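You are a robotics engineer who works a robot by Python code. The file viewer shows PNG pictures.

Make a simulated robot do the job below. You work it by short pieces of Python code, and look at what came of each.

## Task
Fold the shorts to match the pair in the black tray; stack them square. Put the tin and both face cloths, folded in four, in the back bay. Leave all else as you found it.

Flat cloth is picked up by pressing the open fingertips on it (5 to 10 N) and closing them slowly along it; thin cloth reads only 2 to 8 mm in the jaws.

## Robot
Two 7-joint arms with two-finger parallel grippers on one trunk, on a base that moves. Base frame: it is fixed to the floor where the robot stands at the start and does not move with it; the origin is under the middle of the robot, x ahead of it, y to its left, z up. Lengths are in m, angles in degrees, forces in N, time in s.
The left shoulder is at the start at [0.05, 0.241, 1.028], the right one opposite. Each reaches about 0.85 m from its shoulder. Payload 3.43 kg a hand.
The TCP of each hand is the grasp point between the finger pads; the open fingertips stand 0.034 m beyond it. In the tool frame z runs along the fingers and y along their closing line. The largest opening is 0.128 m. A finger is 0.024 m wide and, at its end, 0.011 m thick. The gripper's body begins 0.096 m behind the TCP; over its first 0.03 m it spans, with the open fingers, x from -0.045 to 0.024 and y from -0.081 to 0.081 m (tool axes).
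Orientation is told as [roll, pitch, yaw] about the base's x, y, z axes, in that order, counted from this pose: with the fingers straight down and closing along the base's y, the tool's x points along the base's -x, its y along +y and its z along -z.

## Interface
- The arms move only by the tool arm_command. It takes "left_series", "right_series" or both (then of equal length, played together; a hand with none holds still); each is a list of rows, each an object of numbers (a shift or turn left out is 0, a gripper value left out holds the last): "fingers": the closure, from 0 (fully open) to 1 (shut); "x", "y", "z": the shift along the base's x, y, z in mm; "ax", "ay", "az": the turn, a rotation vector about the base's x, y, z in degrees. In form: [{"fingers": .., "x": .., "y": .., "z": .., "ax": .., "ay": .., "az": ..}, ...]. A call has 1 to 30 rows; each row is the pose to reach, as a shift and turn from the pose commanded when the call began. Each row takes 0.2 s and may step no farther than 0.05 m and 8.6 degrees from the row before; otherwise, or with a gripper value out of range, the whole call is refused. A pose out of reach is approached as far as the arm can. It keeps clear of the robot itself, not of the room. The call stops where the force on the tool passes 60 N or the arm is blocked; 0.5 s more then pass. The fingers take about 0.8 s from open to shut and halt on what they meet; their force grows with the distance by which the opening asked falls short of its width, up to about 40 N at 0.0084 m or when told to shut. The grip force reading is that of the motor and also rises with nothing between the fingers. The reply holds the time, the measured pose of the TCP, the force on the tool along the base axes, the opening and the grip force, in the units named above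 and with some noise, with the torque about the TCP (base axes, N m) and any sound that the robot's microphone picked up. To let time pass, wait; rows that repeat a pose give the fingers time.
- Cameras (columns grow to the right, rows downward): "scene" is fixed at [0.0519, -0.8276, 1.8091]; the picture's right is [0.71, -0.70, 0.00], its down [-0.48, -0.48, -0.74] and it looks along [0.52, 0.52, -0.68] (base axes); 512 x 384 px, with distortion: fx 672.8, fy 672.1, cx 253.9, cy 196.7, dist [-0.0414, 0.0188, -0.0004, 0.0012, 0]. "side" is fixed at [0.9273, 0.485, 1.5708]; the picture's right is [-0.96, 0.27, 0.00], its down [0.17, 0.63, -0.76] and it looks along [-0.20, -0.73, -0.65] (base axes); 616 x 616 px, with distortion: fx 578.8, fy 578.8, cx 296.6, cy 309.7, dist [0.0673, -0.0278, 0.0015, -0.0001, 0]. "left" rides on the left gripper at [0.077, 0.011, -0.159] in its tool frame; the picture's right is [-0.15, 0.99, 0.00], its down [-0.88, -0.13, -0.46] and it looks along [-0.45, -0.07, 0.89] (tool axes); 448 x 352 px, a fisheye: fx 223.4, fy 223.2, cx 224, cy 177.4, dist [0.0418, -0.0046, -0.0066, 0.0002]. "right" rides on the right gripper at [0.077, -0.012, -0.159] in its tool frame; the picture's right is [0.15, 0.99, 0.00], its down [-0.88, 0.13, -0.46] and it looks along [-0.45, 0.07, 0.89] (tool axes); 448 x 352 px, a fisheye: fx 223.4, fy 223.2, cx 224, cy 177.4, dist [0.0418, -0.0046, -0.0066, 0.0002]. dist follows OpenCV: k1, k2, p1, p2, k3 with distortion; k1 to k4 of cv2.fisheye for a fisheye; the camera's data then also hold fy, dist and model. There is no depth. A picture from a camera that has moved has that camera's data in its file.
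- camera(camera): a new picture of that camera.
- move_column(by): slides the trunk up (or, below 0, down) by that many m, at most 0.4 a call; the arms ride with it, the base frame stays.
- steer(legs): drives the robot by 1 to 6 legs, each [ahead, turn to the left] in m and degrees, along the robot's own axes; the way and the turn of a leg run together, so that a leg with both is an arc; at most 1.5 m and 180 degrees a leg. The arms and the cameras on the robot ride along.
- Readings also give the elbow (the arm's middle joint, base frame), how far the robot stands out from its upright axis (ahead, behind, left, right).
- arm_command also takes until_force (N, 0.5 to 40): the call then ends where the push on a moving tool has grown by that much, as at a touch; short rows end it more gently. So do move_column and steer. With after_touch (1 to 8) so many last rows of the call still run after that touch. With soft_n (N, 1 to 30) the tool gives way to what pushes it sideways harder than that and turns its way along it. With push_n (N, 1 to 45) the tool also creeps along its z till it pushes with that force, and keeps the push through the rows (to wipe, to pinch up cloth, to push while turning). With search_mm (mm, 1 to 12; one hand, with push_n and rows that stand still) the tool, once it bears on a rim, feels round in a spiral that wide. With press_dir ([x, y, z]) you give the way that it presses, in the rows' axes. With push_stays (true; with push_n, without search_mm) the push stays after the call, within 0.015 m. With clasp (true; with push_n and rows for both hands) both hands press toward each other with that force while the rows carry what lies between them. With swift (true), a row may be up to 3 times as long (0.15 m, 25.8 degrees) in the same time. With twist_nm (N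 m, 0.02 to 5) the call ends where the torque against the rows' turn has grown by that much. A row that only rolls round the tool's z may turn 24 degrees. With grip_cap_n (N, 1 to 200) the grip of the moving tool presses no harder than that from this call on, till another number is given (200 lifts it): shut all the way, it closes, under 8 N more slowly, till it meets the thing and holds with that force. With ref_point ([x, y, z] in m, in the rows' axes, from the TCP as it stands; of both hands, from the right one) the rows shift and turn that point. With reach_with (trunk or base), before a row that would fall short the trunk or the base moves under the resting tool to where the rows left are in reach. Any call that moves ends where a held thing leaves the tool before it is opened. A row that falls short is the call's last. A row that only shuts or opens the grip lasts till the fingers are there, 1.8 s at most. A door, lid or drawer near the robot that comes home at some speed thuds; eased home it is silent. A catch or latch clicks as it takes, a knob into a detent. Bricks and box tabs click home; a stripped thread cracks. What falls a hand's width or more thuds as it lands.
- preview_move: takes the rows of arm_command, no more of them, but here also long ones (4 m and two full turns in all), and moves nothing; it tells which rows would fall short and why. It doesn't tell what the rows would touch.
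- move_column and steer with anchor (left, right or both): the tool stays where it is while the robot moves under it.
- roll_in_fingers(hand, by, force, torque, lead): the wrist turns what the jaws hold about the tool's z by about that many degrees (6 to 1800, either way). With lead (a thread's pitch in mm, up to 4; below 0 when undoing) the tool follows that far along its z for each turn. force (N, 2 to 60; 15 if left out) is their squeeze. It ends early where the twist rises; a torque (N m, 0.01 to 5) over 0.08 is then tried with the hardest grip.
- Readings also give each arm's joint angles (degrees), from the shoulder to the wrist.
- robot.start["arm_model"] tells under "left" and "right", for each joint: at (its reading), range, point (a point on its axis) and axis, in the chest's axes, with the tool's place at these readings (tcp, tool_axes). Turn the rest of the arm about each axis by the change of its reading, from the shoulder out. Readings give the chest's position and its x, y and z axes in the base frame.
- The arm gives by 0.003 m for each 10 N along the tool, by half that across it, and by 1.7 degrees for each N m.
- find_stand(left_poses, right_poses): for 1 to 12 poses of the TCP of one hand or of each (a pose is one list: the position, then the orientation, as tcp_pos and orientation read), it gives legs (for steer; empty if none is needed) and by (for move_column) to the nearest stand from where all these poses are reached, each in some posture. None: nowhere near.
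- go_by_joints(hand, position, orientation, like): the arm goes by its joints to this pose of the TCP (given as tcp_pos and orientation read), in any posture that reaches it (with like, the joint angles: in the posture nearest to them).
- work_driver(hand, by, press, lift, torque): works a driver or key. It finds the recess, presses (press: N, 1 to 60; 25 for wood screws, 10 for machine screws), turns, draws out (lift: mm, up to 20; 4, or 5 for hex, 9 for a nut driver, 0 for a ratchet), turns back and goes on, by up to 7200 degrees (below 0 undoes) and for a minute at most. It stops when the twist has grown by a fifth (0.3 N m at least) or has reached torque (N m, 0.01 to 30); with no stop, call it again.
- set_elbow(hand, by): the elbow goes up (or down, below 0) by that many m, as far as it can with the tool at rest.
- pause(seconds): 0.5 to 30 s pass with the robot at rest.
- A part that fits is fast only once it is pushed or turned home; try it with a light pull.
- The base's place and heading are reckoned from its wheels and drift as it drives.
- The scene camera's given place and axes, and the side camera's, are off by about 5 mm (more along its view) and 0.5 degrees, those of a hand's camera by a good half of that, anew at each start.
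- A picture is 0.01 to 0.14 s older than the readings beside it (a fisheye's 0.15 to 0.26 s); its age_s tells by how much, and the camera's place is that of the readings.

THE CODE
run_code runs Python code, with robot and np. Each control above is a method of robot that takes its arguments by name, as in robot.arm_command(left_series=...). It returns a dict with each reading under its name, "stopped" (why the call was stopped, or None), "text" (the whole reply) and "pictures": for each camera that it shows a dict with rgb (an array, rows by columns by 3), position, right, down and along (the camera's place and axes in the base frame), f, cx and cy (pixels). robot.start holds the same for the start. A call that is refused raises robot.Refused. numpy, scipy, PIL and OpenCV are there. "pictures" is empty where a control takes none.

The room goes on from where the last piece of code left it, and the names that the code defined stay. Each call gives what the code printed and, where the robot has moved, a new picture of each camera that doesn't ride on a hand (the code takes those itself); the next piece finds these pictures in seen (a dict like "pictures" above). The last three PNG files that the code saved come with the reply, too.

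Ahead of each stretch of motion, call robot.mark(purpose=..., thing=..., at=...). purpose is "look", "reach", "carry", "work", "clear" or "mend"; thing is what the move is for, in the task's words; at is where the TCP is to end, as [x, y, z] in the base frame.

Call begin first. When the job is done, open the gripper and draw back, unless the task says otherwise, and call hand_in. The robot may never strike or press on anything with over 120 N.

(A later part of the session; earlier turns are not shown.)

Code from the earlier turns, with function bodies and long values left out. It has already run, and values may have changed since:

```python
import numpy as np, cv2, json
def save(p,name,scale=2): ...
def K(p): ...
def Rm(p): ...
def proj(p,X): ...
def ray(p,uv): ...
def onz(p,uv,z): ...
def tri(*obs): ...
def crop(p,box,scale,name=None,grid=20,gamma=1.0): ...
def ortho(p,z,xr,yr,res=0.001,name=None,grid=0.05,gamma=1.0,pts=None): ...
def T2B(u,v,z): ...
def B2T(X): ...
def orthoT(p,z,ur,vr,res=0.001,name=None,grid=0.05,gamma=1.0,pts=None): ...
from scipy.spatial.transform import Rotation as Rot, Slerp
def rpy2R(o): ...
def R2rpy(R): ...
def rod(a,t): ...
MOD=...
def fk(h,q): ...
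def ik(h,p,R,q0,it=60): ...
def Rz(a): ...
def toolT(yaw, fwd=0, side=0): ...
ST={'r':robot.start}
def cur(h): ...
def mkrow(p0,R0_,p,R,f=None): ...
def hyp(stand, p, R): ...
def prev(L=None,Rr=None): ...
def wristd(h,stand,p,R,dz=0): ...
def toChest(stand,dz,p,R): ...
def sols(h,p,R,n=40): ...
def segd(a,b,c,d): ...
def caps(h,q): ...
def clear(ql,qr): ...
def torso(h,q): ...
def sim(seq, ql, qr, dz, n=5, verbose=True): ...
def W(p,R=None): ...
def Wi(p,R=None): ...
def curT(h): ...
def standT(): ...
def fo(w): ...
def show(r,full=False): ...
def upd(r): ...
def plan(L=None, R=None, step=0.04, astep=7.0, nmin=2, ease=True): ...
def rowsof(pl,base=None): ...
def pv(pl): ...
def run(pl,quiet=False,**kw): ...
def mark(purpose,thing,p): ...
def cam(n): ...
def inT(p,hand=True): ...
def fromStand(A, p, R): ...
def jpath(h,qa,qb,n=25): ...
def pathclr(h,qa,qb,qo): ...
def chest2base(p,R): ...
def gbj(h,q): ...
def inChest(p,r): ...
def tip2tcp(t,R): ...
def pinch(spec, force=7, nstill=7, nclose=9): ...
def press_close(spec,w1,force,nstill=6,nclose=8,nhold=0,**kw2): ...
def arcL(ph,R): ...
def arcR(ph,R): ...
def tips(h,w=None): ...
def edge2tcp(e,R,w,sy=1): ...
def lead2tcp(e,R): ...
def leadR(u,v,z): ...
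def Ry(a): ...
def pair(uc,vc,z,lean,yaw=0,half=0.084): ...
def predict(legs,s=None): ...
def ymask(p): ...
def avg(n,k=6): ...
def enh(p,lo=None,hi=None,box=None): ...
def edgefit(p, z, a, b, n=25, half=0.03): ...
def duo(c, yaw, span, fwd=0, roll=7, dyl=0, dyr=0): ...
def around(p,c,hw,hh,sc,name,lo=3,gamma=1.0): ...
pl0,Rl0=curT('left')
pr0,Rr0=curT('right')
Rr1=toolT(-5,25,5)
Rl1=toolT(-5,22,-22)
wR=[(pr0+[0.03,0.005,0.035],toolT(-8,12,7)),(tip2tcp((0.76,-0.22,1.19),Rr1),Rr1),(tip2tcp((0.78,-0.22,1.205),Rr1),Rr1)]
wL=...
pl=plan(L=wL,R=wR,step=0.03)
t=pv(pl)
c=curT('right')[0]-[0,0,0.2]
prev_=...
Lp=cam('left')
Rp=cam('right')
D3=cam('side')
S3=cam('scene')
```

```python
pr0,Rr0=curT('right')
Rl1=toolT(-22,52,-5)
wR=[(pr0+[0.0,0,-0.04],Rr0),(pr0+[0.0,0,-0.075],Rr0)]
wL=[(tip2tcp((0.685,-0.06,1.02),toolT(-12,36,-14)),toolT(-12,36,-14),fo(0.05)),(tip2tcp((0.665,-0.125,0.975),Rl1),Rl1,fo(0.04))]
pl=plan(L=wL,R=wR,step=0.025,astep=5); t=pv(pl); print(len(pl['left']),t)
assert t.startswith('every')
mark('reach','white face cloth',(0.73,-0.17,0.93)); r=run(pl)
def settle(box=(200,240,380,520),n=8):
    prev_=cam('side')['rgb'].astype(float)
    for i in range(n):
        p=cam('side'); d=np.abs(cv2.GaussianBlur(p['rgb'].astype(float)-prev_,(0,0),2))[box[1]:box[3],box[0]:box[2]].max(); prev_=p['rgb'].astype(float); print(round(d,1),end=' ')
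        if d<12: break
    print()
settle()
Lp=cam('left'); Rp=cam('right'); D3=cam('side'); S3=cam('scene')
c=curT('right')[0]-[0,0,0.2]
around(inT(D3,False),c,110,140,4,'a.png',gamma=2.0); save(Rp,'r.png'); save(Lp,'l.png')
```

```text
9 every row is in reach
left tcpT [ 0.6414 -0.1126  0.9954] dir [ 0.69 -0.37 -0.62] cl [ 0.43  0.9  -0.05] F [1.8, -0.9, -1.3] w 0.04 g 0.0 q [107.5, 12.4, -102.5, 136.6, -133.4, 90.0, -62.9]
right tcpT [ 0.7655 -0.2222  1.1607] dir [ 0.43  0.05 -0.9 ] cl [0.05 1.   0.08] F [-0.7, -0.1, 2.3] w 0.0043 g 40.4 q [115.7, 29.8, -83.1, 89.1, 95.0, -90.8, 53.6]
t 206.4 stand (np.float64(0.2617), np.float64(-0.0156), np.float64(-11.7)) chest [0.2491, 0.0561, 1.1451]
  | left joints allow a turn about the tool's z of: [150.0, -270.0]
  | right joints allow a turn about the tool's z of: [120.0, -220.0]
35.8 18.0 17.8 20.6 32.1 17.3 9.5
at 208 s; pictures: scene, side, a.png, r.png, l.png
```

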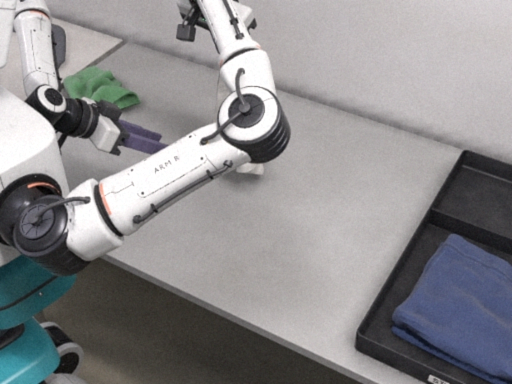

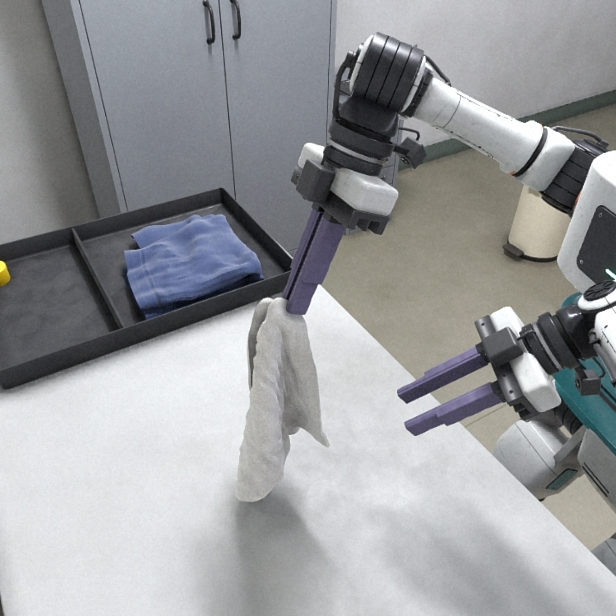

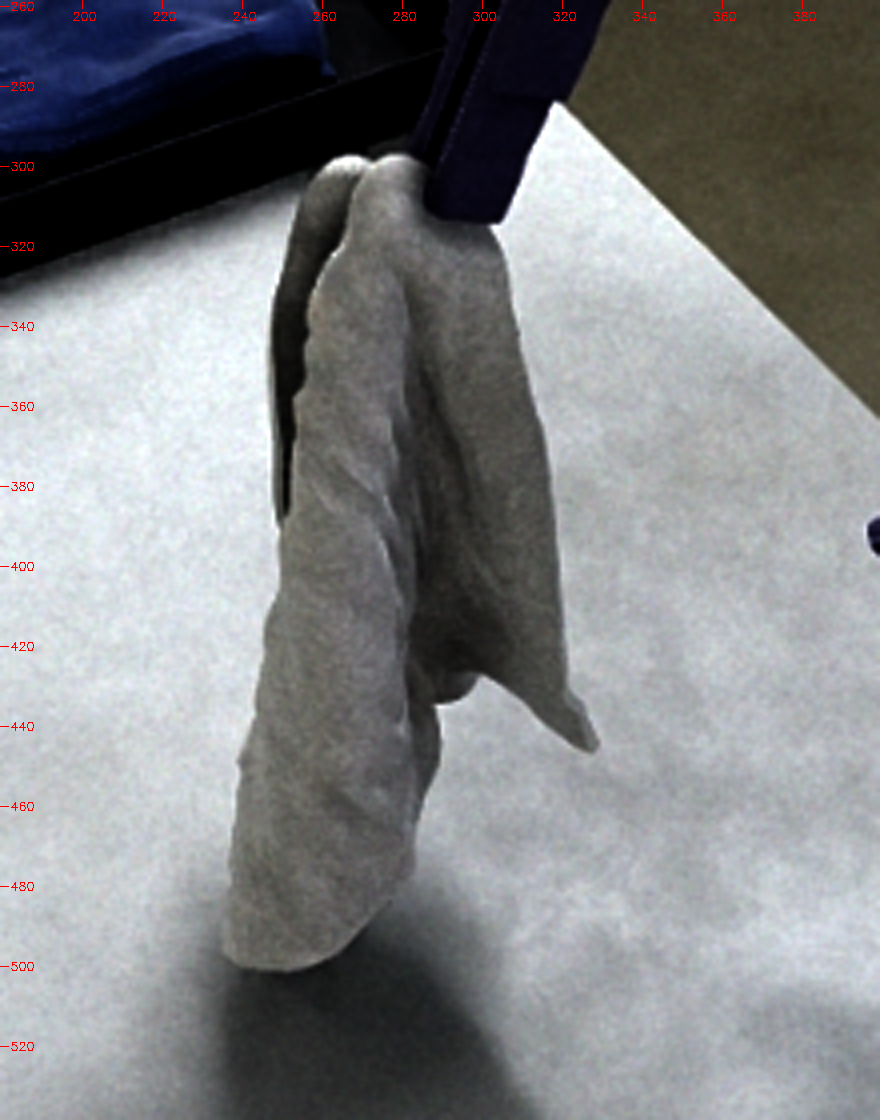

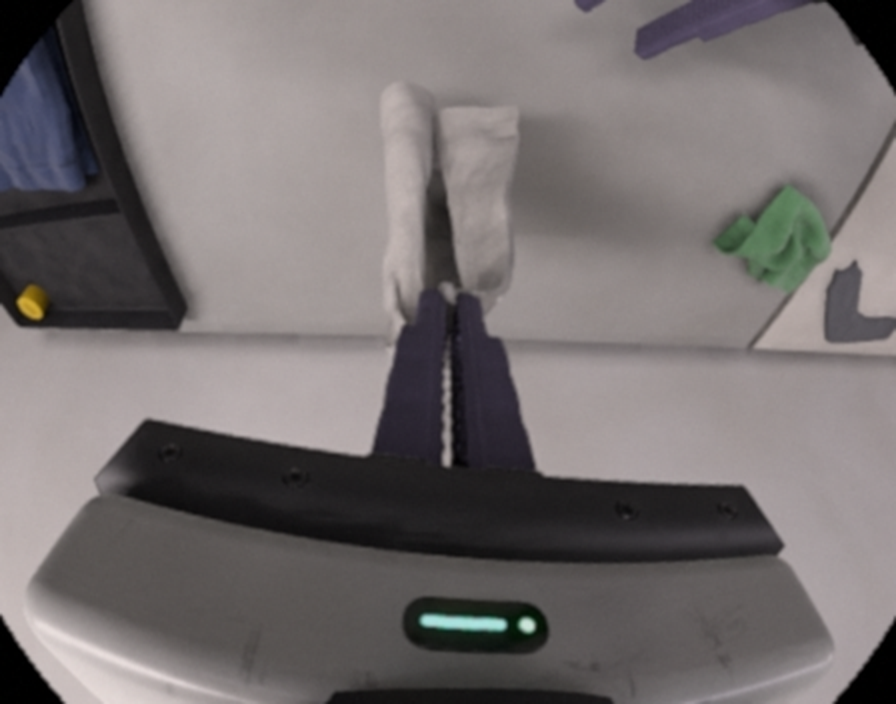

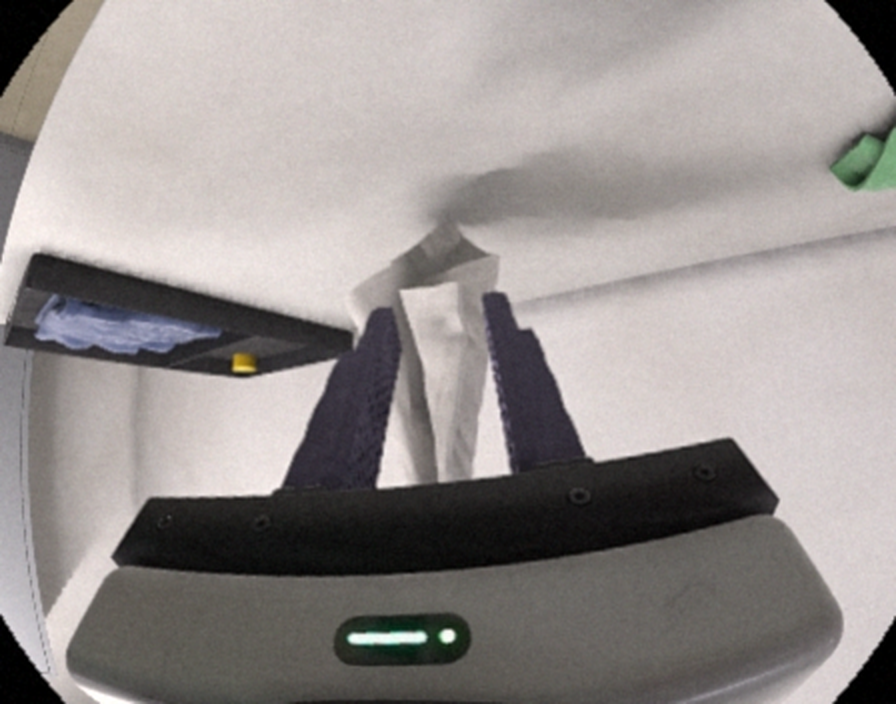

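```python
Lp=inT(avg('left',4)); Rp=inT(avg('right',4)); D3=inT(avg('side',4),False); S3=inT(avg('scene',4),False)
save(Lp,'l.png',2.2); save(Rp,'r.png',2.2); save(D3,'d.png',1.6)
```

```text
(p, z, xr, yr, res=0.001, name=None, grid=0.05, gamma=1.0, pts=None)
at 208 s; pictures: l.png, r.png, d.png
```

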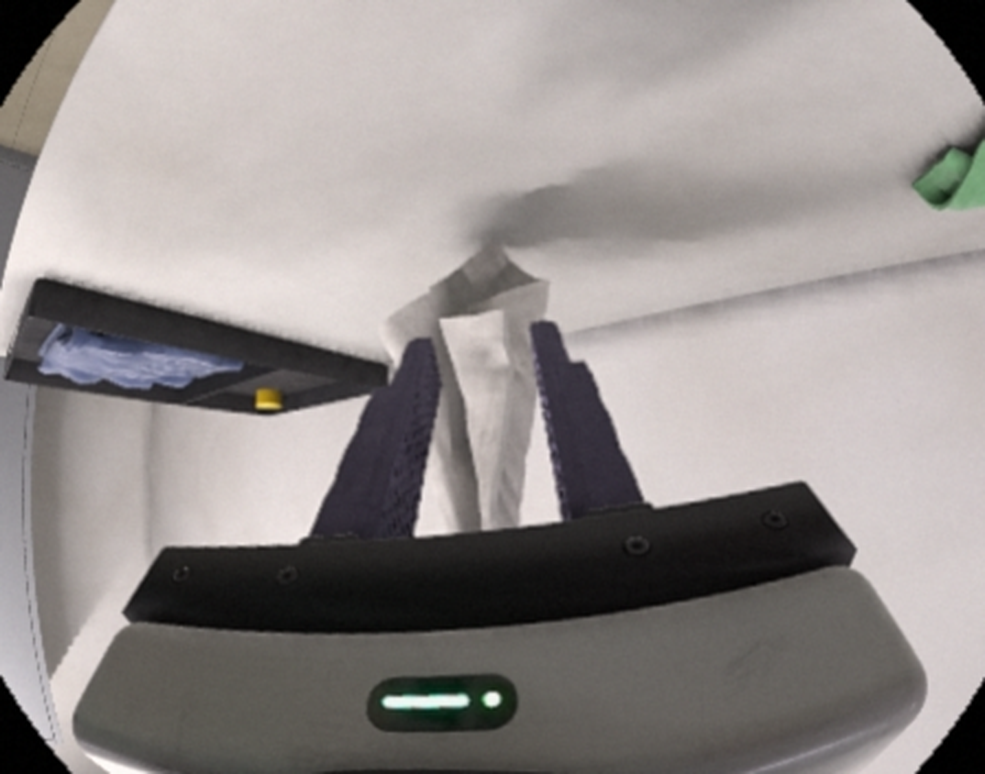

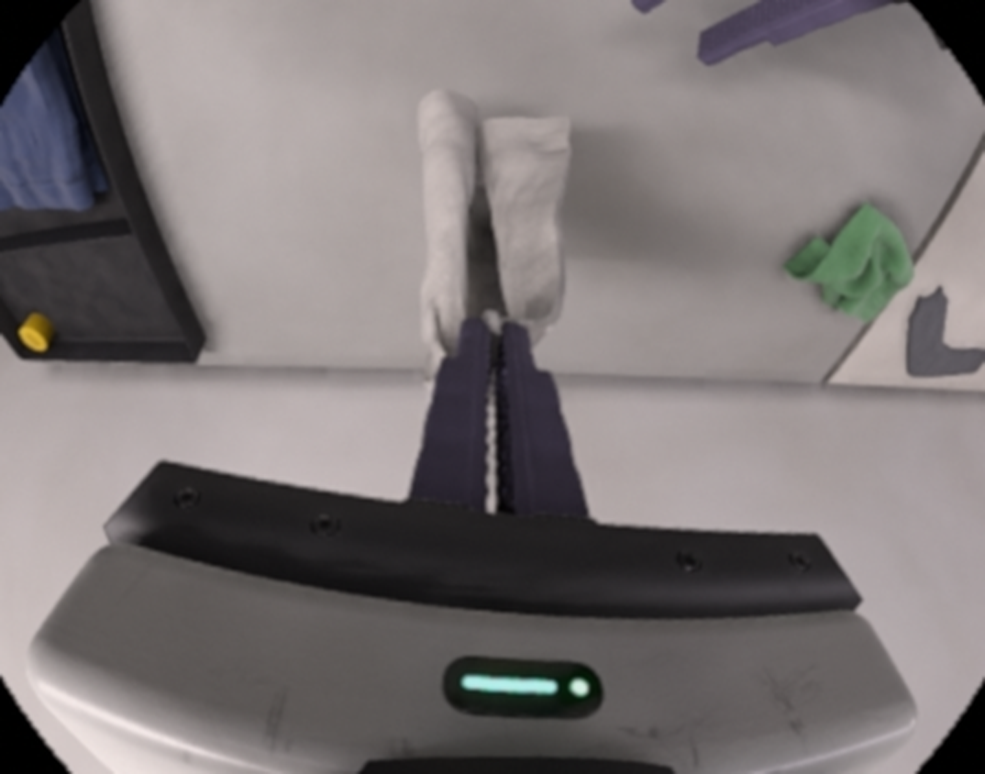

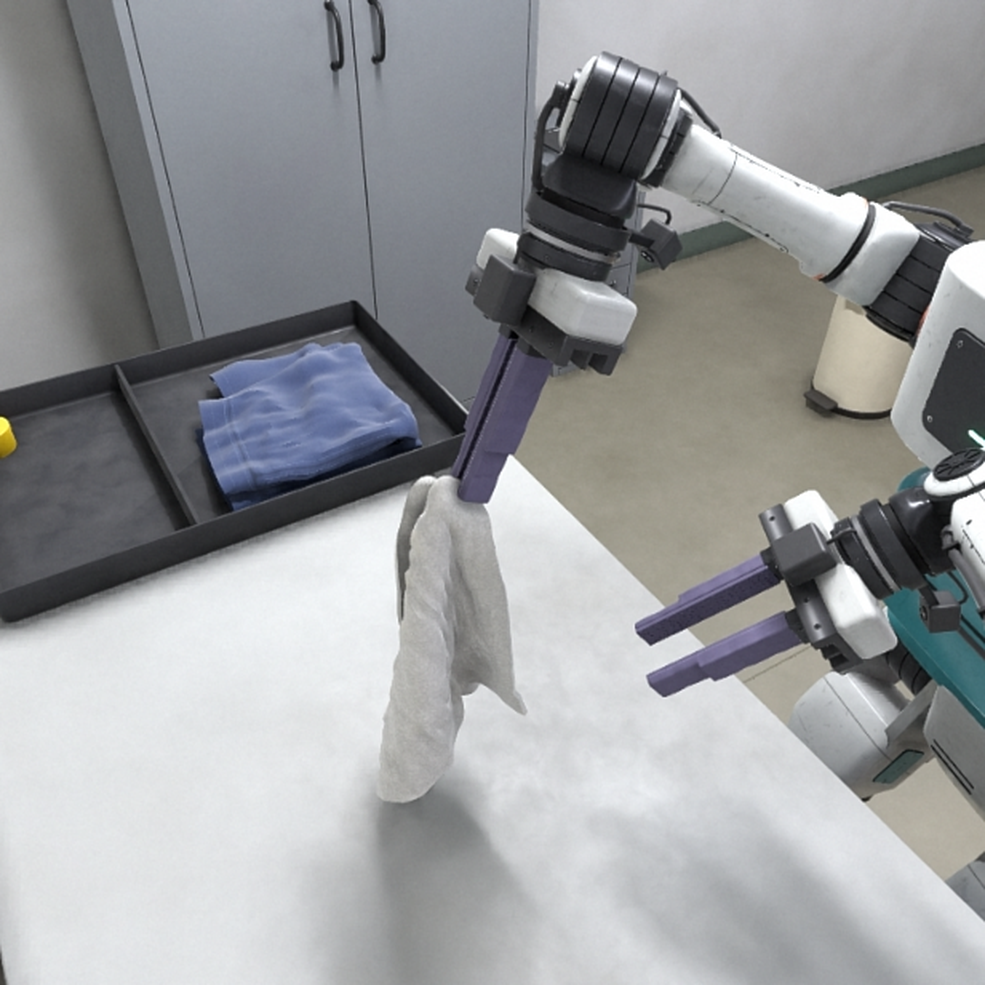

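```python
b=(165,100,265,250); crop(enh(Lp,20,box=b),b,7,'l.png',grid=10)
b=(180,30,280,180); crop(enh(Rp,15,box=b),b,7,'r.png',grid=10)
b=(225,280,355,510); crop(enh(D3,3,box=b),b,5,'d.png',grid=10)
print(tri((D3,(329,446)),(Rp,(258.5,54)),(Lp,(228,141))))
print(tri((Rp,(219.5,55)),(Lp,(200,145))))
```

```text
(array([ 0.74908767, -0.16091447,  0.92339778]), [0.0082, 0.0073, 0.003])
(array([ 0.76858679, -0.2257343 ,  0.90908644]), [0.001, 0.001])
at 208 s; pictures: l.png, r.png, d.png
```

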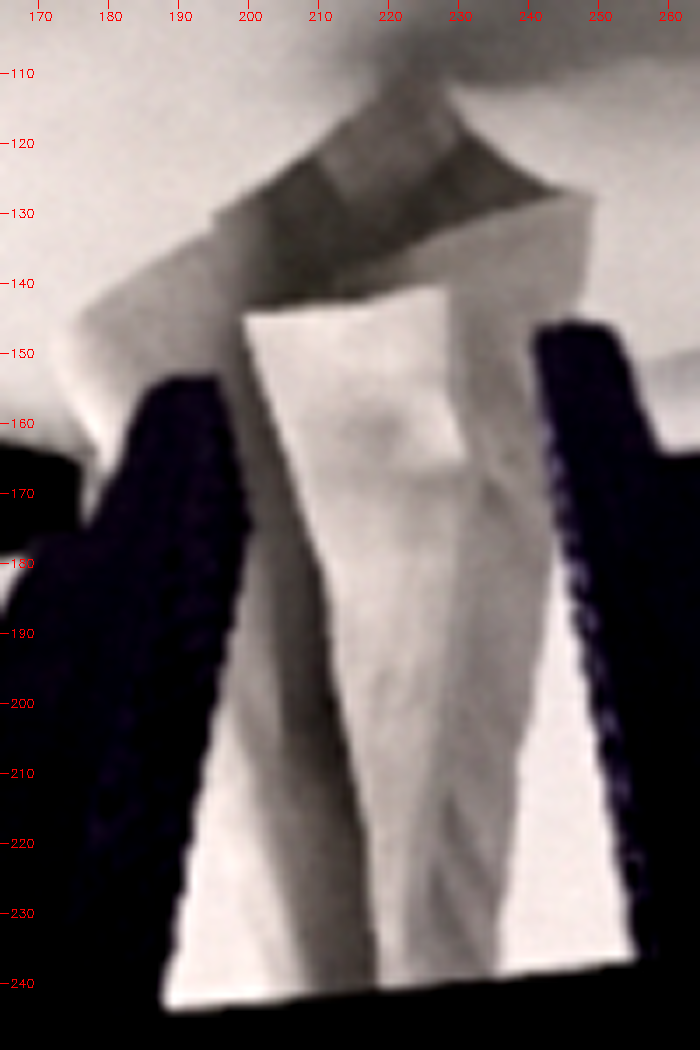

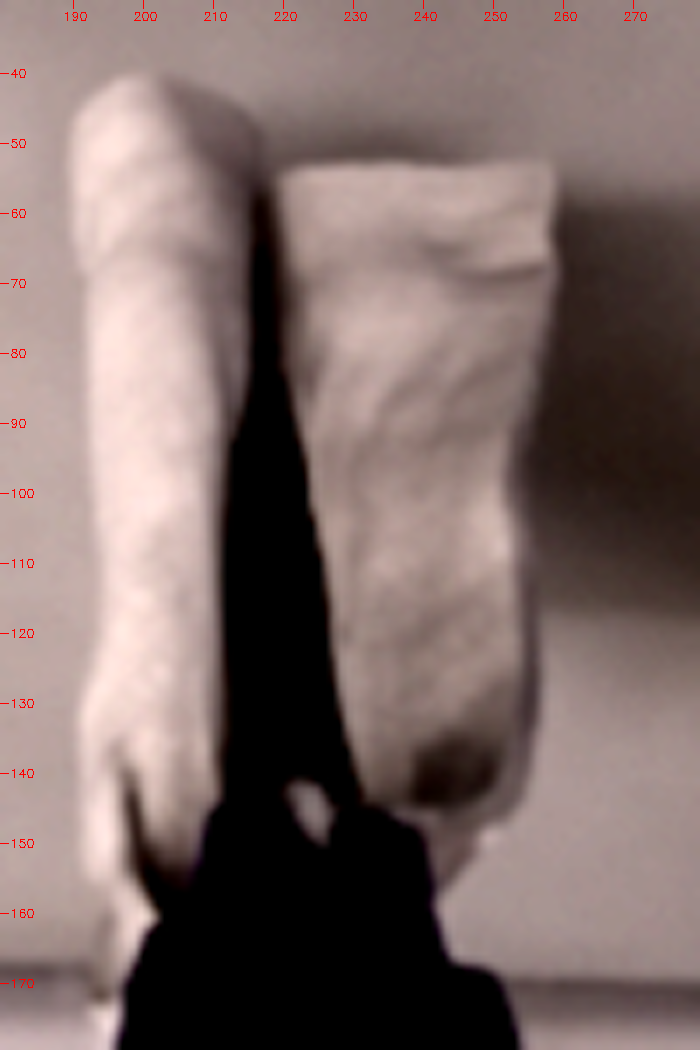

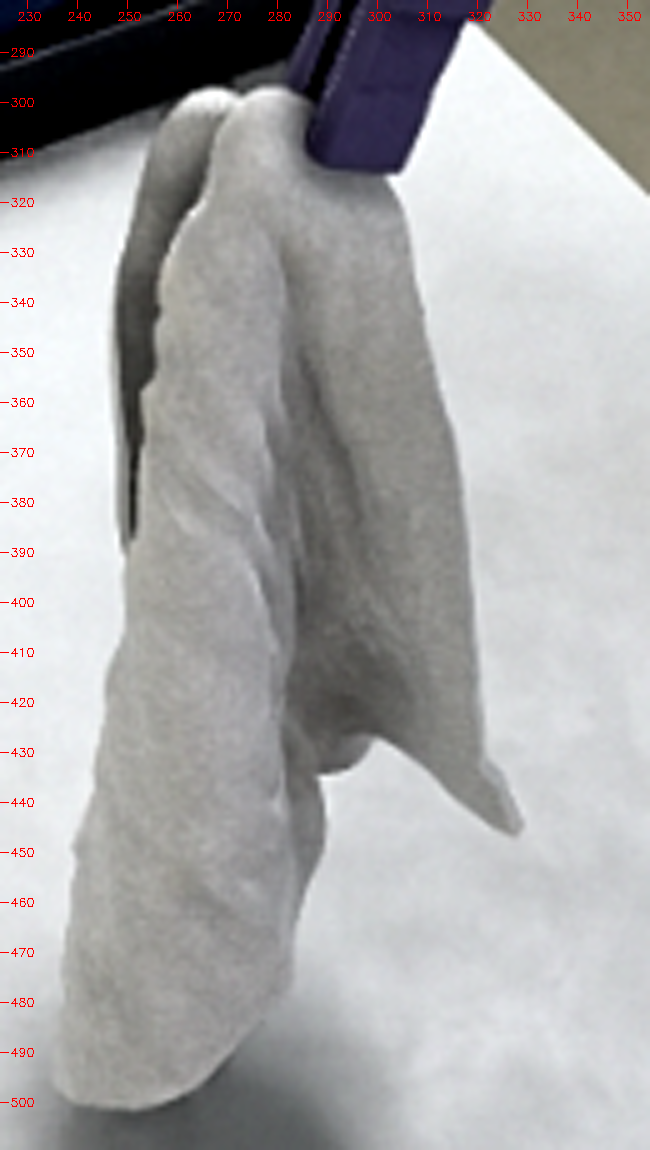

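```python
Bc,e=tri((Rp,(258.5,53)),(Lp,(228,141))); print('B LR',Bc.round(4),e)
print('B RD',tri((Rp,(258.5,53)),(D3,(328.5,446))))
print('B LD',tri((Lp,(228,141)),(D3,(328.5,446))))
Ec,e=tri((Rp,(219.5,55)),(Lp,(199.5,144.5))); print('E',Ec.round(4),e, 'in side',proj(D3,Ec).round(1),'B in side',proj(D3,Bc).round(1))
print('kink',tri((Rp,(258.5,68)),(Lp,(230.5,165))))
for uv in [(283,478),(255,501),(236,495),(268,492)]:
    print(uv,tri((Lp,(249,128)),(D3,uv)))
# check side camera offset with left fingertips
for t in tips('left'): print(proj(D3,t).round(1))
for t in tips('right'): print('r',proj(D3,t).round(1))
b=(385,370,455,450); crop(D3,b,8,'d.png',grid=10)
print(ST['r'].get('trunk travel'), {k:v for k,v in ST['r'].items() if 'chest' in k or 'elbow' in k})
```

```text
B LR [ 0.7537 -0.1654  0.9219] [0.0014, 0.0014]
B RD (array([ 0.74949889, -0.15977935,  0.92203787]), [0.0068, 0.0068])
B LD (array([ 0.74398925, -0.15810509,  0.92344715]), [0.0038, 0.0038])
E [ 0.7685 -0.2261  0.9083] [0.0015, 0.0015] in side [[287.3 422.6]] B in side [[318.8 442.9]]
kink (array([ 0.76501013, -0.16903553,  0.95472242]), [0.0026, 0.0026])
(283, 478) (array([ 0.81139492, -0.15992855,  0.88493998]), [0.0036, 0.0036])
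(255, 501) (array([ 0.8522867 , -0.17005265,  0.86222501]), [0.004, 0.004])
(236, 495) (array([ 0.87123721, -0.18503065,  0.85703133]), [0.004, 0.004])
(268, 492) (array([ 0.83399198, -0.16475025,  0.87194465]), [0.0015, 0.0015])
[[401.7 429.2]]
[[392.  421.1]]
[[395.5 404.1]]
[[386. 396.]]
r [[288.5 311.3]]
r [[271.3 309.8]]
r [[286.9 309.4]]
r [[269.7 307.9]]
None {'left_elbow': [0.578, 0.363, 1.233], 'right_elbow': [0.569, -0.306, 1.268], 'chest position': [0.2491, 0.0561, 1.1451], 'chest axes': [[0.9986, 0.0525, -0.0001], [-0.0525, 0.9986, 0.0002], [0.0001, -0.0002, 1.0]]}
at 208 s; pictures: d.png
```

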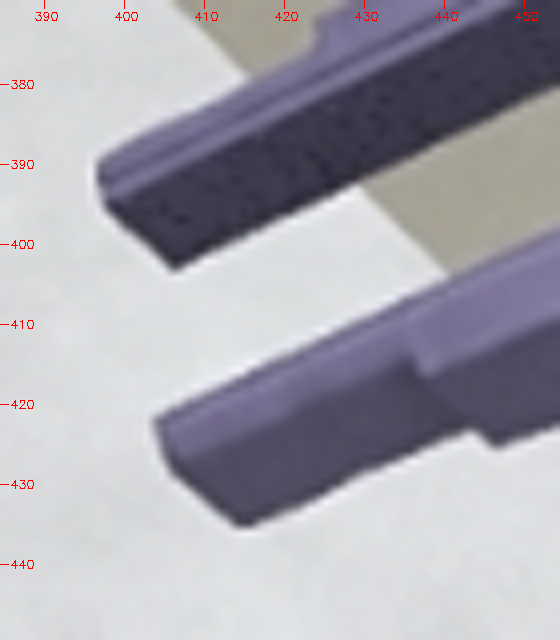

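```python
RB=toolT(-70,75,0); tipB=np.array([0.765,-0.195,0.930]); gB=tip2tcp(tipB,RB); preB=gB-0.06*RB[:,2]
pl=plan(L=[(preB,RB,fo(0.04)),(gB,RB,None)]); print(len(pl['left']),pv(pl))
st=standT(); ql=ST['r']['left_joint angles']; qr=ST['r']['right_joint angles']; Rr=curT('right')
tA=Rr[0]+0.034*Rr[1][:,2]; print('tipA',tA)
def PL(t,R): return (tip2tcp(t,R),R)
seq=[(st,curT('left'),Rr),(st,(preB,RB),Rr),(st,(gB,RB),Rr),
 (st,PL([0.765,-0.10,0.97],toolT(-80,50,10)),Rr),
 (st,PL([0.775,-0.03,1.05],toolT(-88,25,20)),Rr),
 (st,PL([0.78,0.0,1.12],toolT(-90,5,25)),Rr),
 (st,PL([0.90,0.0,0.93],toolT(-90,5,35)),PL([0.90,-0.22,0.93],toolT(0,35,5))),
 (st,PL([0.70,0.0,0.83],toolT(-90,5,45)),PL([0.70,-0.22,0.82],toolT(0,45,5)))]
sim(seq,ql,qr,0.117)
```

```text
11 every row is in reach
tipA [ 0.78001329 -0.22045875  1.13000279]
L [ 107.   12. -103.  136. -134.   90.  -63.] 0.000 0.006 | R [116.  30. -83.  89.  95. -91.  53.] 0.000 0.203 | clr (np.float64(0.168), 5, 5)
L [  54.   50.  -74.  120. -144.   17. -151.] 0.001 0.162 | R [116.  30. -83.  89.  95. -91.  53.] 0.000 0.203 | clr (np.float64(0.156), 5, 5)
L [  54.   38.  -74.  110. -146.   19. -152.] 0.000 0.168 | R [116.  30. -83.  89.  95. -91.  53.] 0.000 0.203 | clr (np.float64(0.154), 5, 5)
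L [  87.   50.  -87.  119. -108.   43. -168.] 0.000 0.187 | R [116.  30. -83.  89.  95. -91.  53.] 0.000 0.203 | clr (np.float64(0.147), 5, 5)
L [ 121.   43. -101.  117.  -90.   65. -170.] 0.025 0.157 | R [116.  30. -83.  89.  95. -91.  53.] 0.000 0.203 | clr (np.float64(0.128), 3, 3)
L [ 115.   33.  -81.  109.  -93.  100. -170.] 0.058 0.15 | R [116.  30. -83.  89.  95. -91.  53.] 0.000 0.203 | clr (np.float64(0.103), 3, 3)
L [ 131.   12. -145.   99.  -95.   36. -170.] 0.056 0.163 | R [ 94.  27. -94.  83.  71. -60.  49.] 0.000 0.229 | clr (np.float64(0.08), 3, 3)
L [ 116.   -1. -141.  134. -137.   75. -107.] 0.000 0.028 | R [  76.   49. -107.  132.   18.  -66.   90.] 0.000 0.089 | clr (np.float64(0.096), 3, 3)
at 208 s; pictures: scene, side
```

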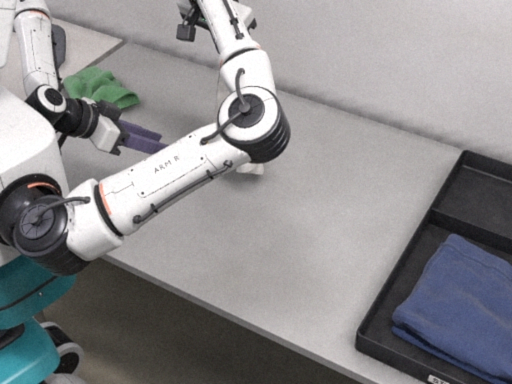

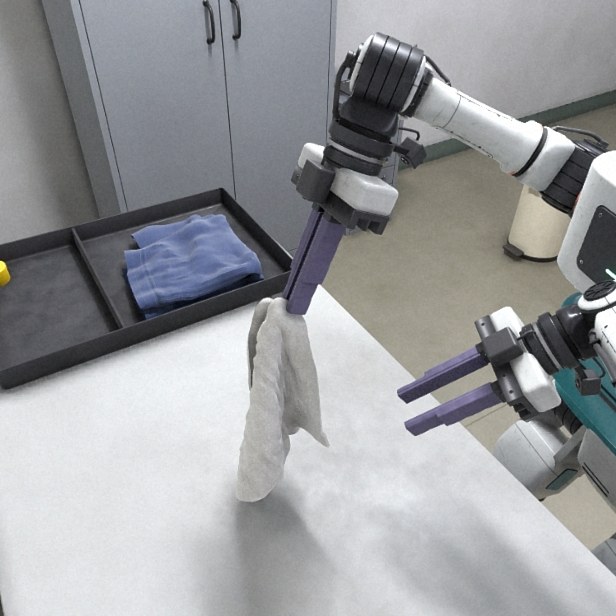

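```python
FLIP=np.diag([-1.,-1,1])
def toolF(yaw,fwd=0,side=0): return toolT(yaw,fwd,side)@FLIP
RB=toolF(-70,75,0)
seq=[(st,curT('left'),Rr),(st,(preB,RB),Rr),(st,(gB,RB),Rr),
 (st,PL([0.765,-0.10,0.97],toolF(-80,50,10)),Rr),
 (st,PL([0.775,-0.03,1.05],toolF(-88,25,20)),Rr),
 (st,PL([0.78,0.0,1.12],toolF(-90,12,25)),Rr),
 (st,PL([0.90,0.0,0.93],toolF(-90,12,35)),PL([0.90,-0.22,0.93],toolT(0,35,7))),
 (st,PL([0.72,0.0,0.83],toolF(-90,12,45)),PL([0.72,-0.22,0.82],toolT(0,45,7)))]
sim(seq,ql,qr,0.117)
print(np.degrees(Rot.from_matrix(RB@curT('left')[1].T).magnitude()))
pl=plan(L=[(preB,RB,fo(0.04)),(gB,RB,None)]); print(len(pl['left']),pv(pl))
print(MOD['left']['rng'])
# joint-space alternative
q1=np.array([54,50,-74,120,36,-17,29.]); q0=np.array(ql)
for t in np.linspace(0,1,9):
    p,R,_,_=fk('left',q0*(1-t)+q1*t); M=Rz(st[2]); print((M@(p+0.034*R[:,2])+[st[0],st[1],1.1455]).round(3),(M@R[:,2]).round(2))
```

```text
L [ 107.   12. -103.  136. -134.   90.  -63.] 0.000 0.006 | R [116.  30. -83.  89.  95. -91.  53.] 0.000 0.203 | clr (np.float64(0.168), 5, 5)
L [  44.   47.  -62.  120. -133.   22.   13.] 0.000 0.159 | R [116.  30. -83.  89.  95. -91.  53.] 0.000 0.203 | clr (np.float64(0.121), 3, 5)
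L [  46.   36.  -64.  110. -136.   24.   12.] 0.000 0.161 | R [116.  30. -83.  89.  95. -91.  53.] 0.000 0.203 | clr (np.float64(0.154), 5, 5)
L [  69.   47.  -66.  119. -111.   54.    7.] 0.000 0.187 | R [116.  30. -83.  89.  95. -91.  53.] 0.000 0.203 | clr (np.float64(0.128), 4, 3)
L [ 92.  41. -67. 112. -97.  87.  -1.] 0.000 0.184 | R [116.  30. -83.  89.  95. -91.  53.] 0.000 0.203 | clr (np.float64(0.08), 4, 3)
L [105.  35. -68. 104. -94. 102.  -7.] 0.000 0.181 | R [116.  30. -83.  89.  95. -91.  53.] 0.000 0.203 | clr (np.float64(0.074), 4, 3)
L [  84.   38.  -82.  101. -125.   76.   -9.] 0.000 0.223 | R [ 93.  28. -93.  83.  72. -58.  47.] 0.000 0.232 | clr (np.float64(0.076), 4, 3)
L [  74.   34. -106.  134. -162.   95.   32.] 0.000 0.043 | R [  75.   49. -104.  128.   20.  -61.   86.] 0.000 0.112 | clr (np.float64(0.078), 4, 3)
158.11287940764078
29 every row is in reach
[[ -66.  170.]
 [ -23.  147.]
 [-147.  147.]
 [   2.  144.]
 [-164.  164.]
 [-115.  115.]
 [-172.  172.]]
[ 0.664 -0.125  0.975] [ 0.69 -0.37 -0.62]
[ 0.58  -0.105  0.897] [ 0.3  -0.3  -0.91]
[ 0.478 -0.104  0.885] [-0.18 -0.32 -0.93]
[ 0.403 -0.127  0.936] [-0.55 -0.44 -0.71]
[ 0.393 -0.166  1.017] [-0.69 -0.63 -0.35]
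[ 0.455 -0.202  1.085] [-0.55 -0.84 -0.03]
[ 0.566 -0.215  1.099] [-0.22 -0.97  0.11]
[ 0.677 -0.194  1.049] [ 0.13 -0.99  0.02]
[ 0.745 -0.141  0.95 ] [ 0.33 -0.91 -0.25]
at 208 s; pictures: scene, side
```

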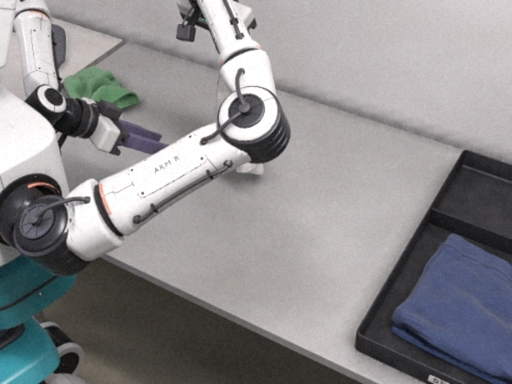

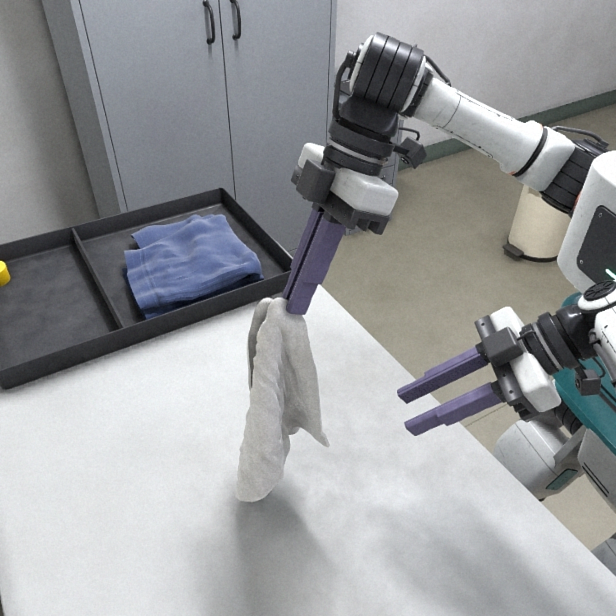

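```python
mark('reach','white face cloth',gB)
pl=plan(L=[(preB,RB,fo(0.04))],astep=8); print(len(pl['left']),pv(pl))
r=run(pl)
Lp=inT(avg('left',3)); Rp=inT(avg('right',3)); D3=inT(avg('side',3),False)
save(Lp,'l.png',2.2); save(Rp,'r.png',2.2); b=(225,280,425,510); crop(enh(D3,3,box=b),b,4,'d.png',grid=20)
```

```text
24 every row is in reach
left tcpT [ 0.734  -0.1088  0.9543] dir [ 0.33 -0.91 -0.26] cl [-0.94 -0.34 -0.  ] F [5.1, -4.0, -2.0] w 0.04 g 0.1 q [43.4, 47.4, -62.0, 120.2, -132.7, 22.2, 12.7]
right tcpT [ 0.7654 -0.2221  1.1609] dir [ 0.43  0.05 -0.9 ] cl [0.05 1.   0.08] F [-1.0, -0.4, 0.2] w 0.0043 g 40.0 q [115.7, 29.8, -83.1, 89.0, 95.1, -90.9, 53.5]
t 212.6 stand (np.float64(0.2617), np.float64(-0.0156), np.float64(-11.7)) chest [0.249, 0.0563, 1.1449]
  | left joints allow a turn about the tool's z of: [220.0, -210.0]
at 213 s; pictures: scene, side, l.png, r.png, d.png
```

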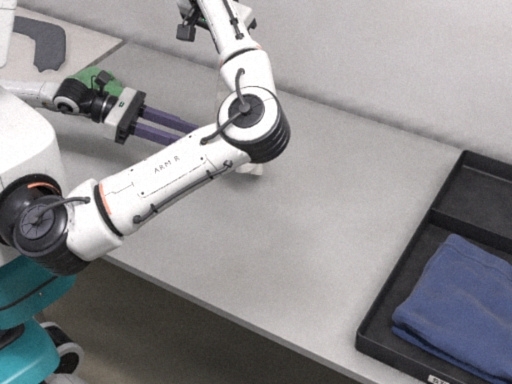

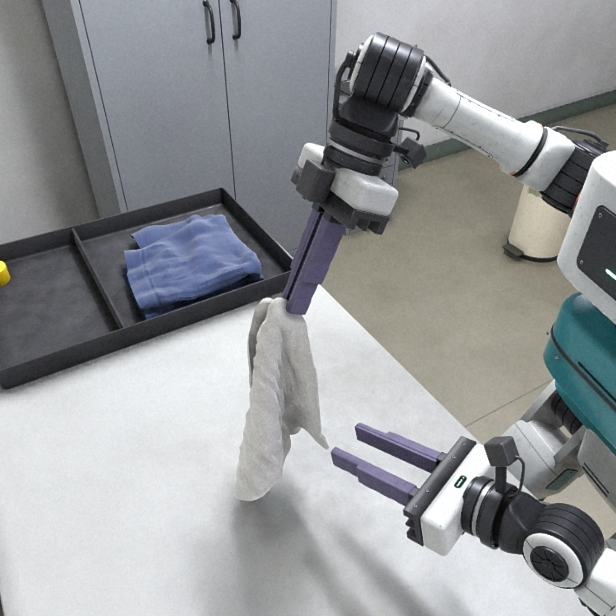

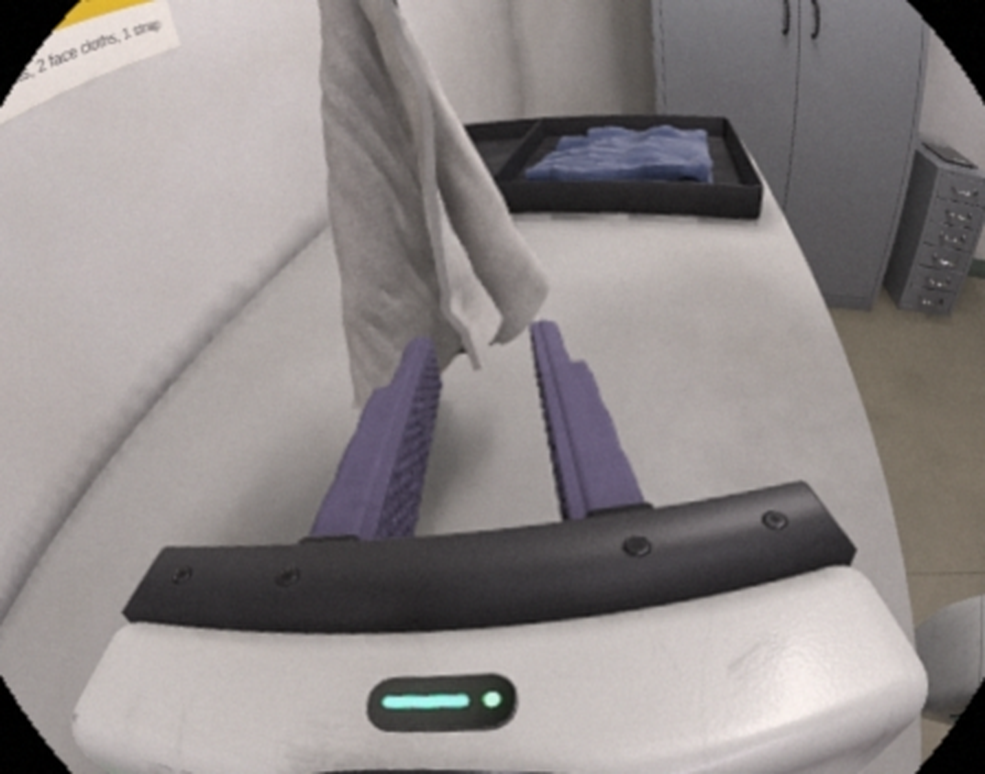

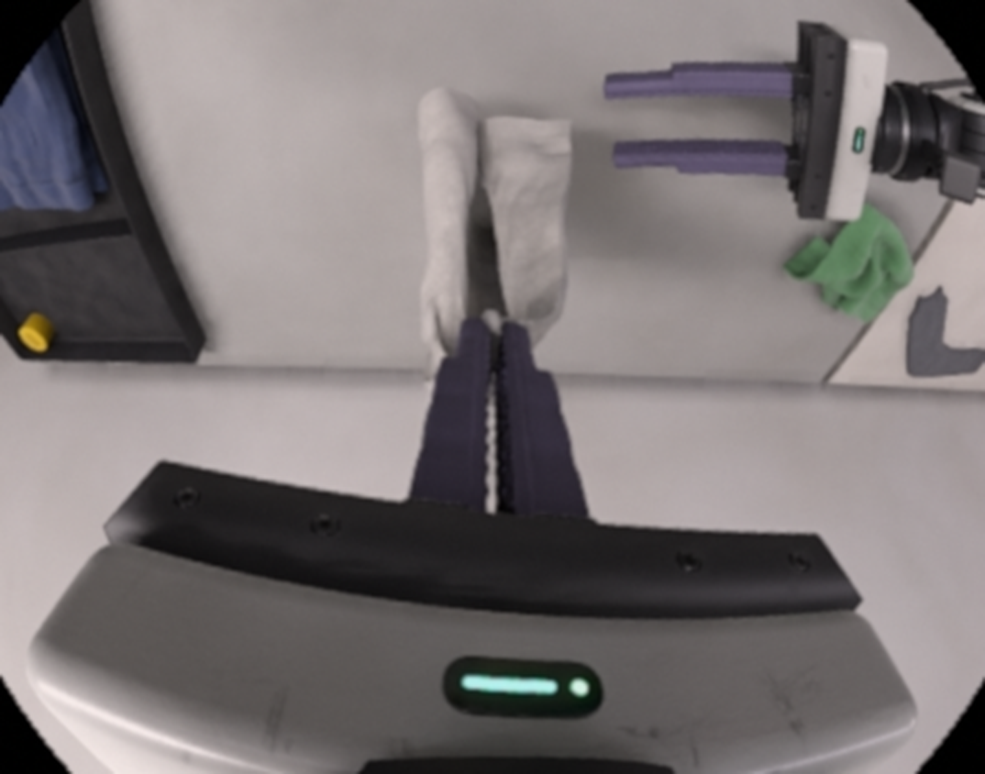

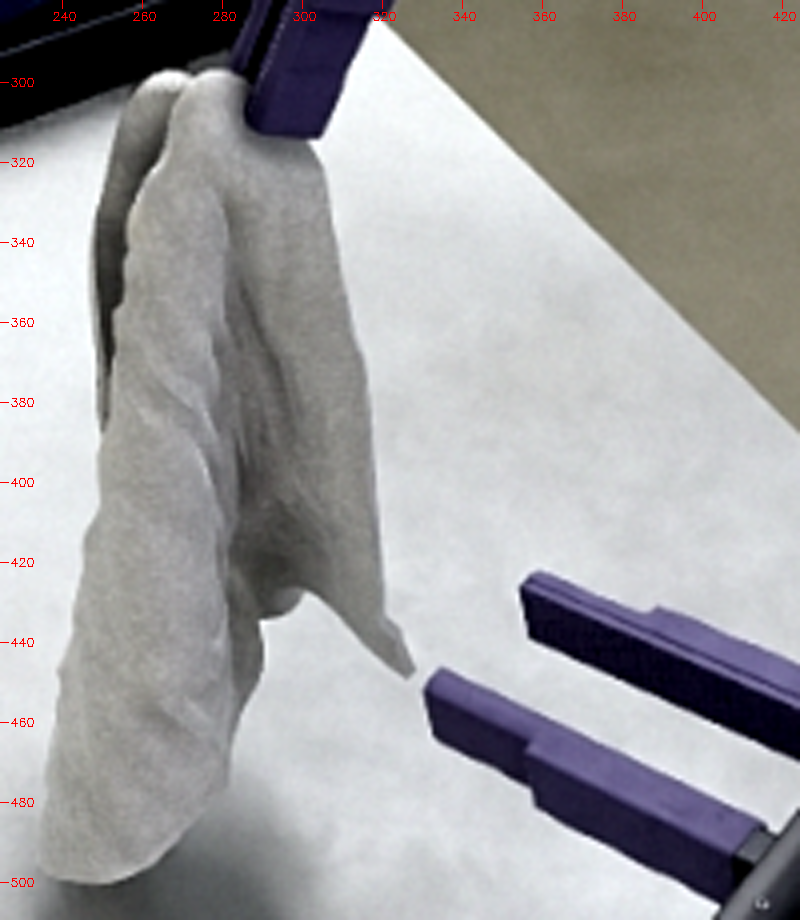

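```python
b=(180,100,270,190); im=crop(enh(Lp,20,box=b),b,9,'l.png',grid=10)
B2,e=tri((Rp,(259.3,55)),(Lp,(217,167))); print(B2.round(4),e,'rel to planned tip',((B2-tipB)@RB).round(4))
K2,e=tri((Rp,(259,69)),(Lp,(205,142))); print(K2.round(4),e,'rel',((K2-tipB)@RB).round(4))
print('E rel',((Ec-tipB)@RB).round(4), proj(Lp,Ec))
b=(0,0,110,70); crop(enh(Lp,3,box=b),b,8,'r.png',grid=0)
```

```text
[ 0.7634 -0.1601  0.9129] [0.002, 0.002] rel to planned tip [-0.0252 -0.0104 -0.0278]
[ 0.7739 -0.1632  0.9441] [0.0007, 0.0007] rel [ 0.0067 -0.0192 -0.0296]
E rel [-0.0131  0.0073  0.035 ] [[231.40461094 138.3644473 ]]
at 213 s; pictures: l.png, r.png
```

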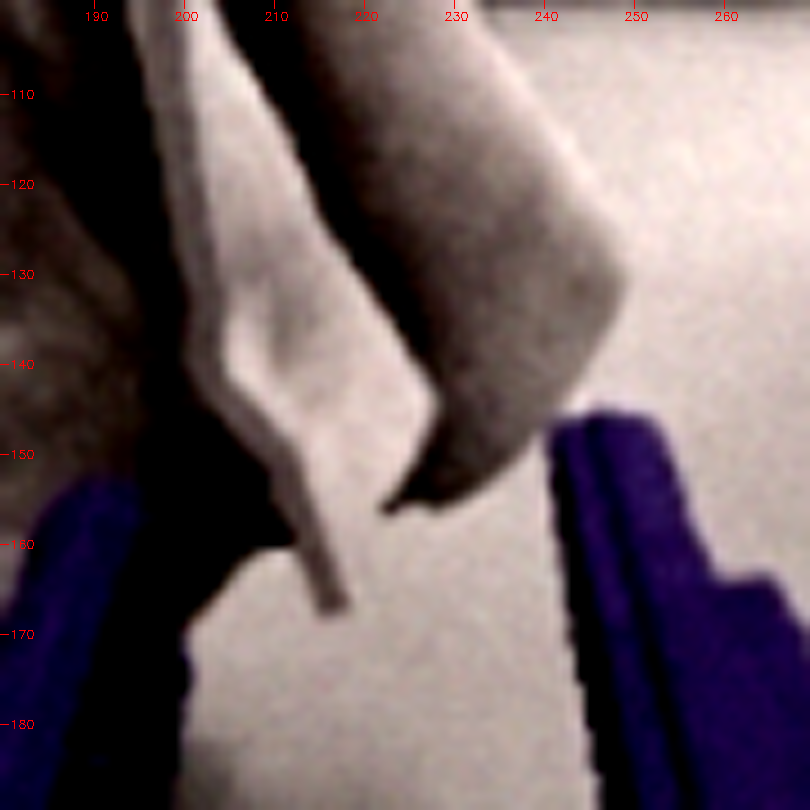

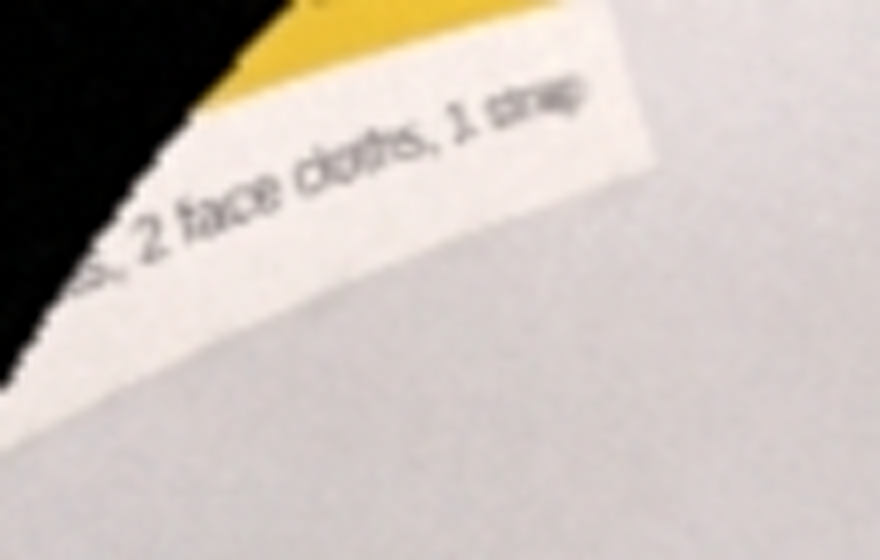

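```python
gB2=gB+RB@np.array([-0.005,-0.006,0.001])
mark('reach','white face cloth',gB2)
pl=plan(L=[(gB2,RB,None)],step=0.02,nmin=4)
pl['left']+=[(gB2,RB,f) for f in (fo(0.03),fo(0.015),1.0,1.0)]
r=run(pl)
Lp=inT(avg('left',2)); Rp=inT(avg('right',2)); D3=inT(avg('side',2),False)
b=(150,60,300,220); crop(enh(Lp,5,box=b),b,6,'l.png',grid=10); b=(180,10,330,180); crop(enh(Rp,5,box=b),b,6,'r.png',grid=10); b=(225,280,425,510); crop(enh(D3,3,box=b),b,4,'d.png',grid=20)
```

```text
left tcpT [ 0.7594 -0.1625  0.934 ] dir [ 0.33 -0.91 -0.26] cl [-0.94 -0.34  0.  ] F [5.4, -3.1, -3.2] w 0.003 g 39.7 q [46.2, 36.1, -64.9, 108.9, -135.3, 22.7, 12.1]
right tcpT [ 0.7655 -0.2222  1.1609] dir [ 0.43  0.05 -0.9 ] cl [0.05 1.   0.08] F [-0.7, -0.4, 1.4] w 0.0043 g 40.3 q [115.7, 29.8, -83.1, 89.0, 95.1, -90.9, 53.5]
t 215.3 stand (np.float64(0.2617), np.float64(-0.0156), np.float64(-11.7)) chest [0.2491, 0.0562, 1.145]
  | left joints allow a turn about the tool's z of: [220.0, -200.0]
at 215 s; pictures: scene, side, l.png, r.png, d.png
```

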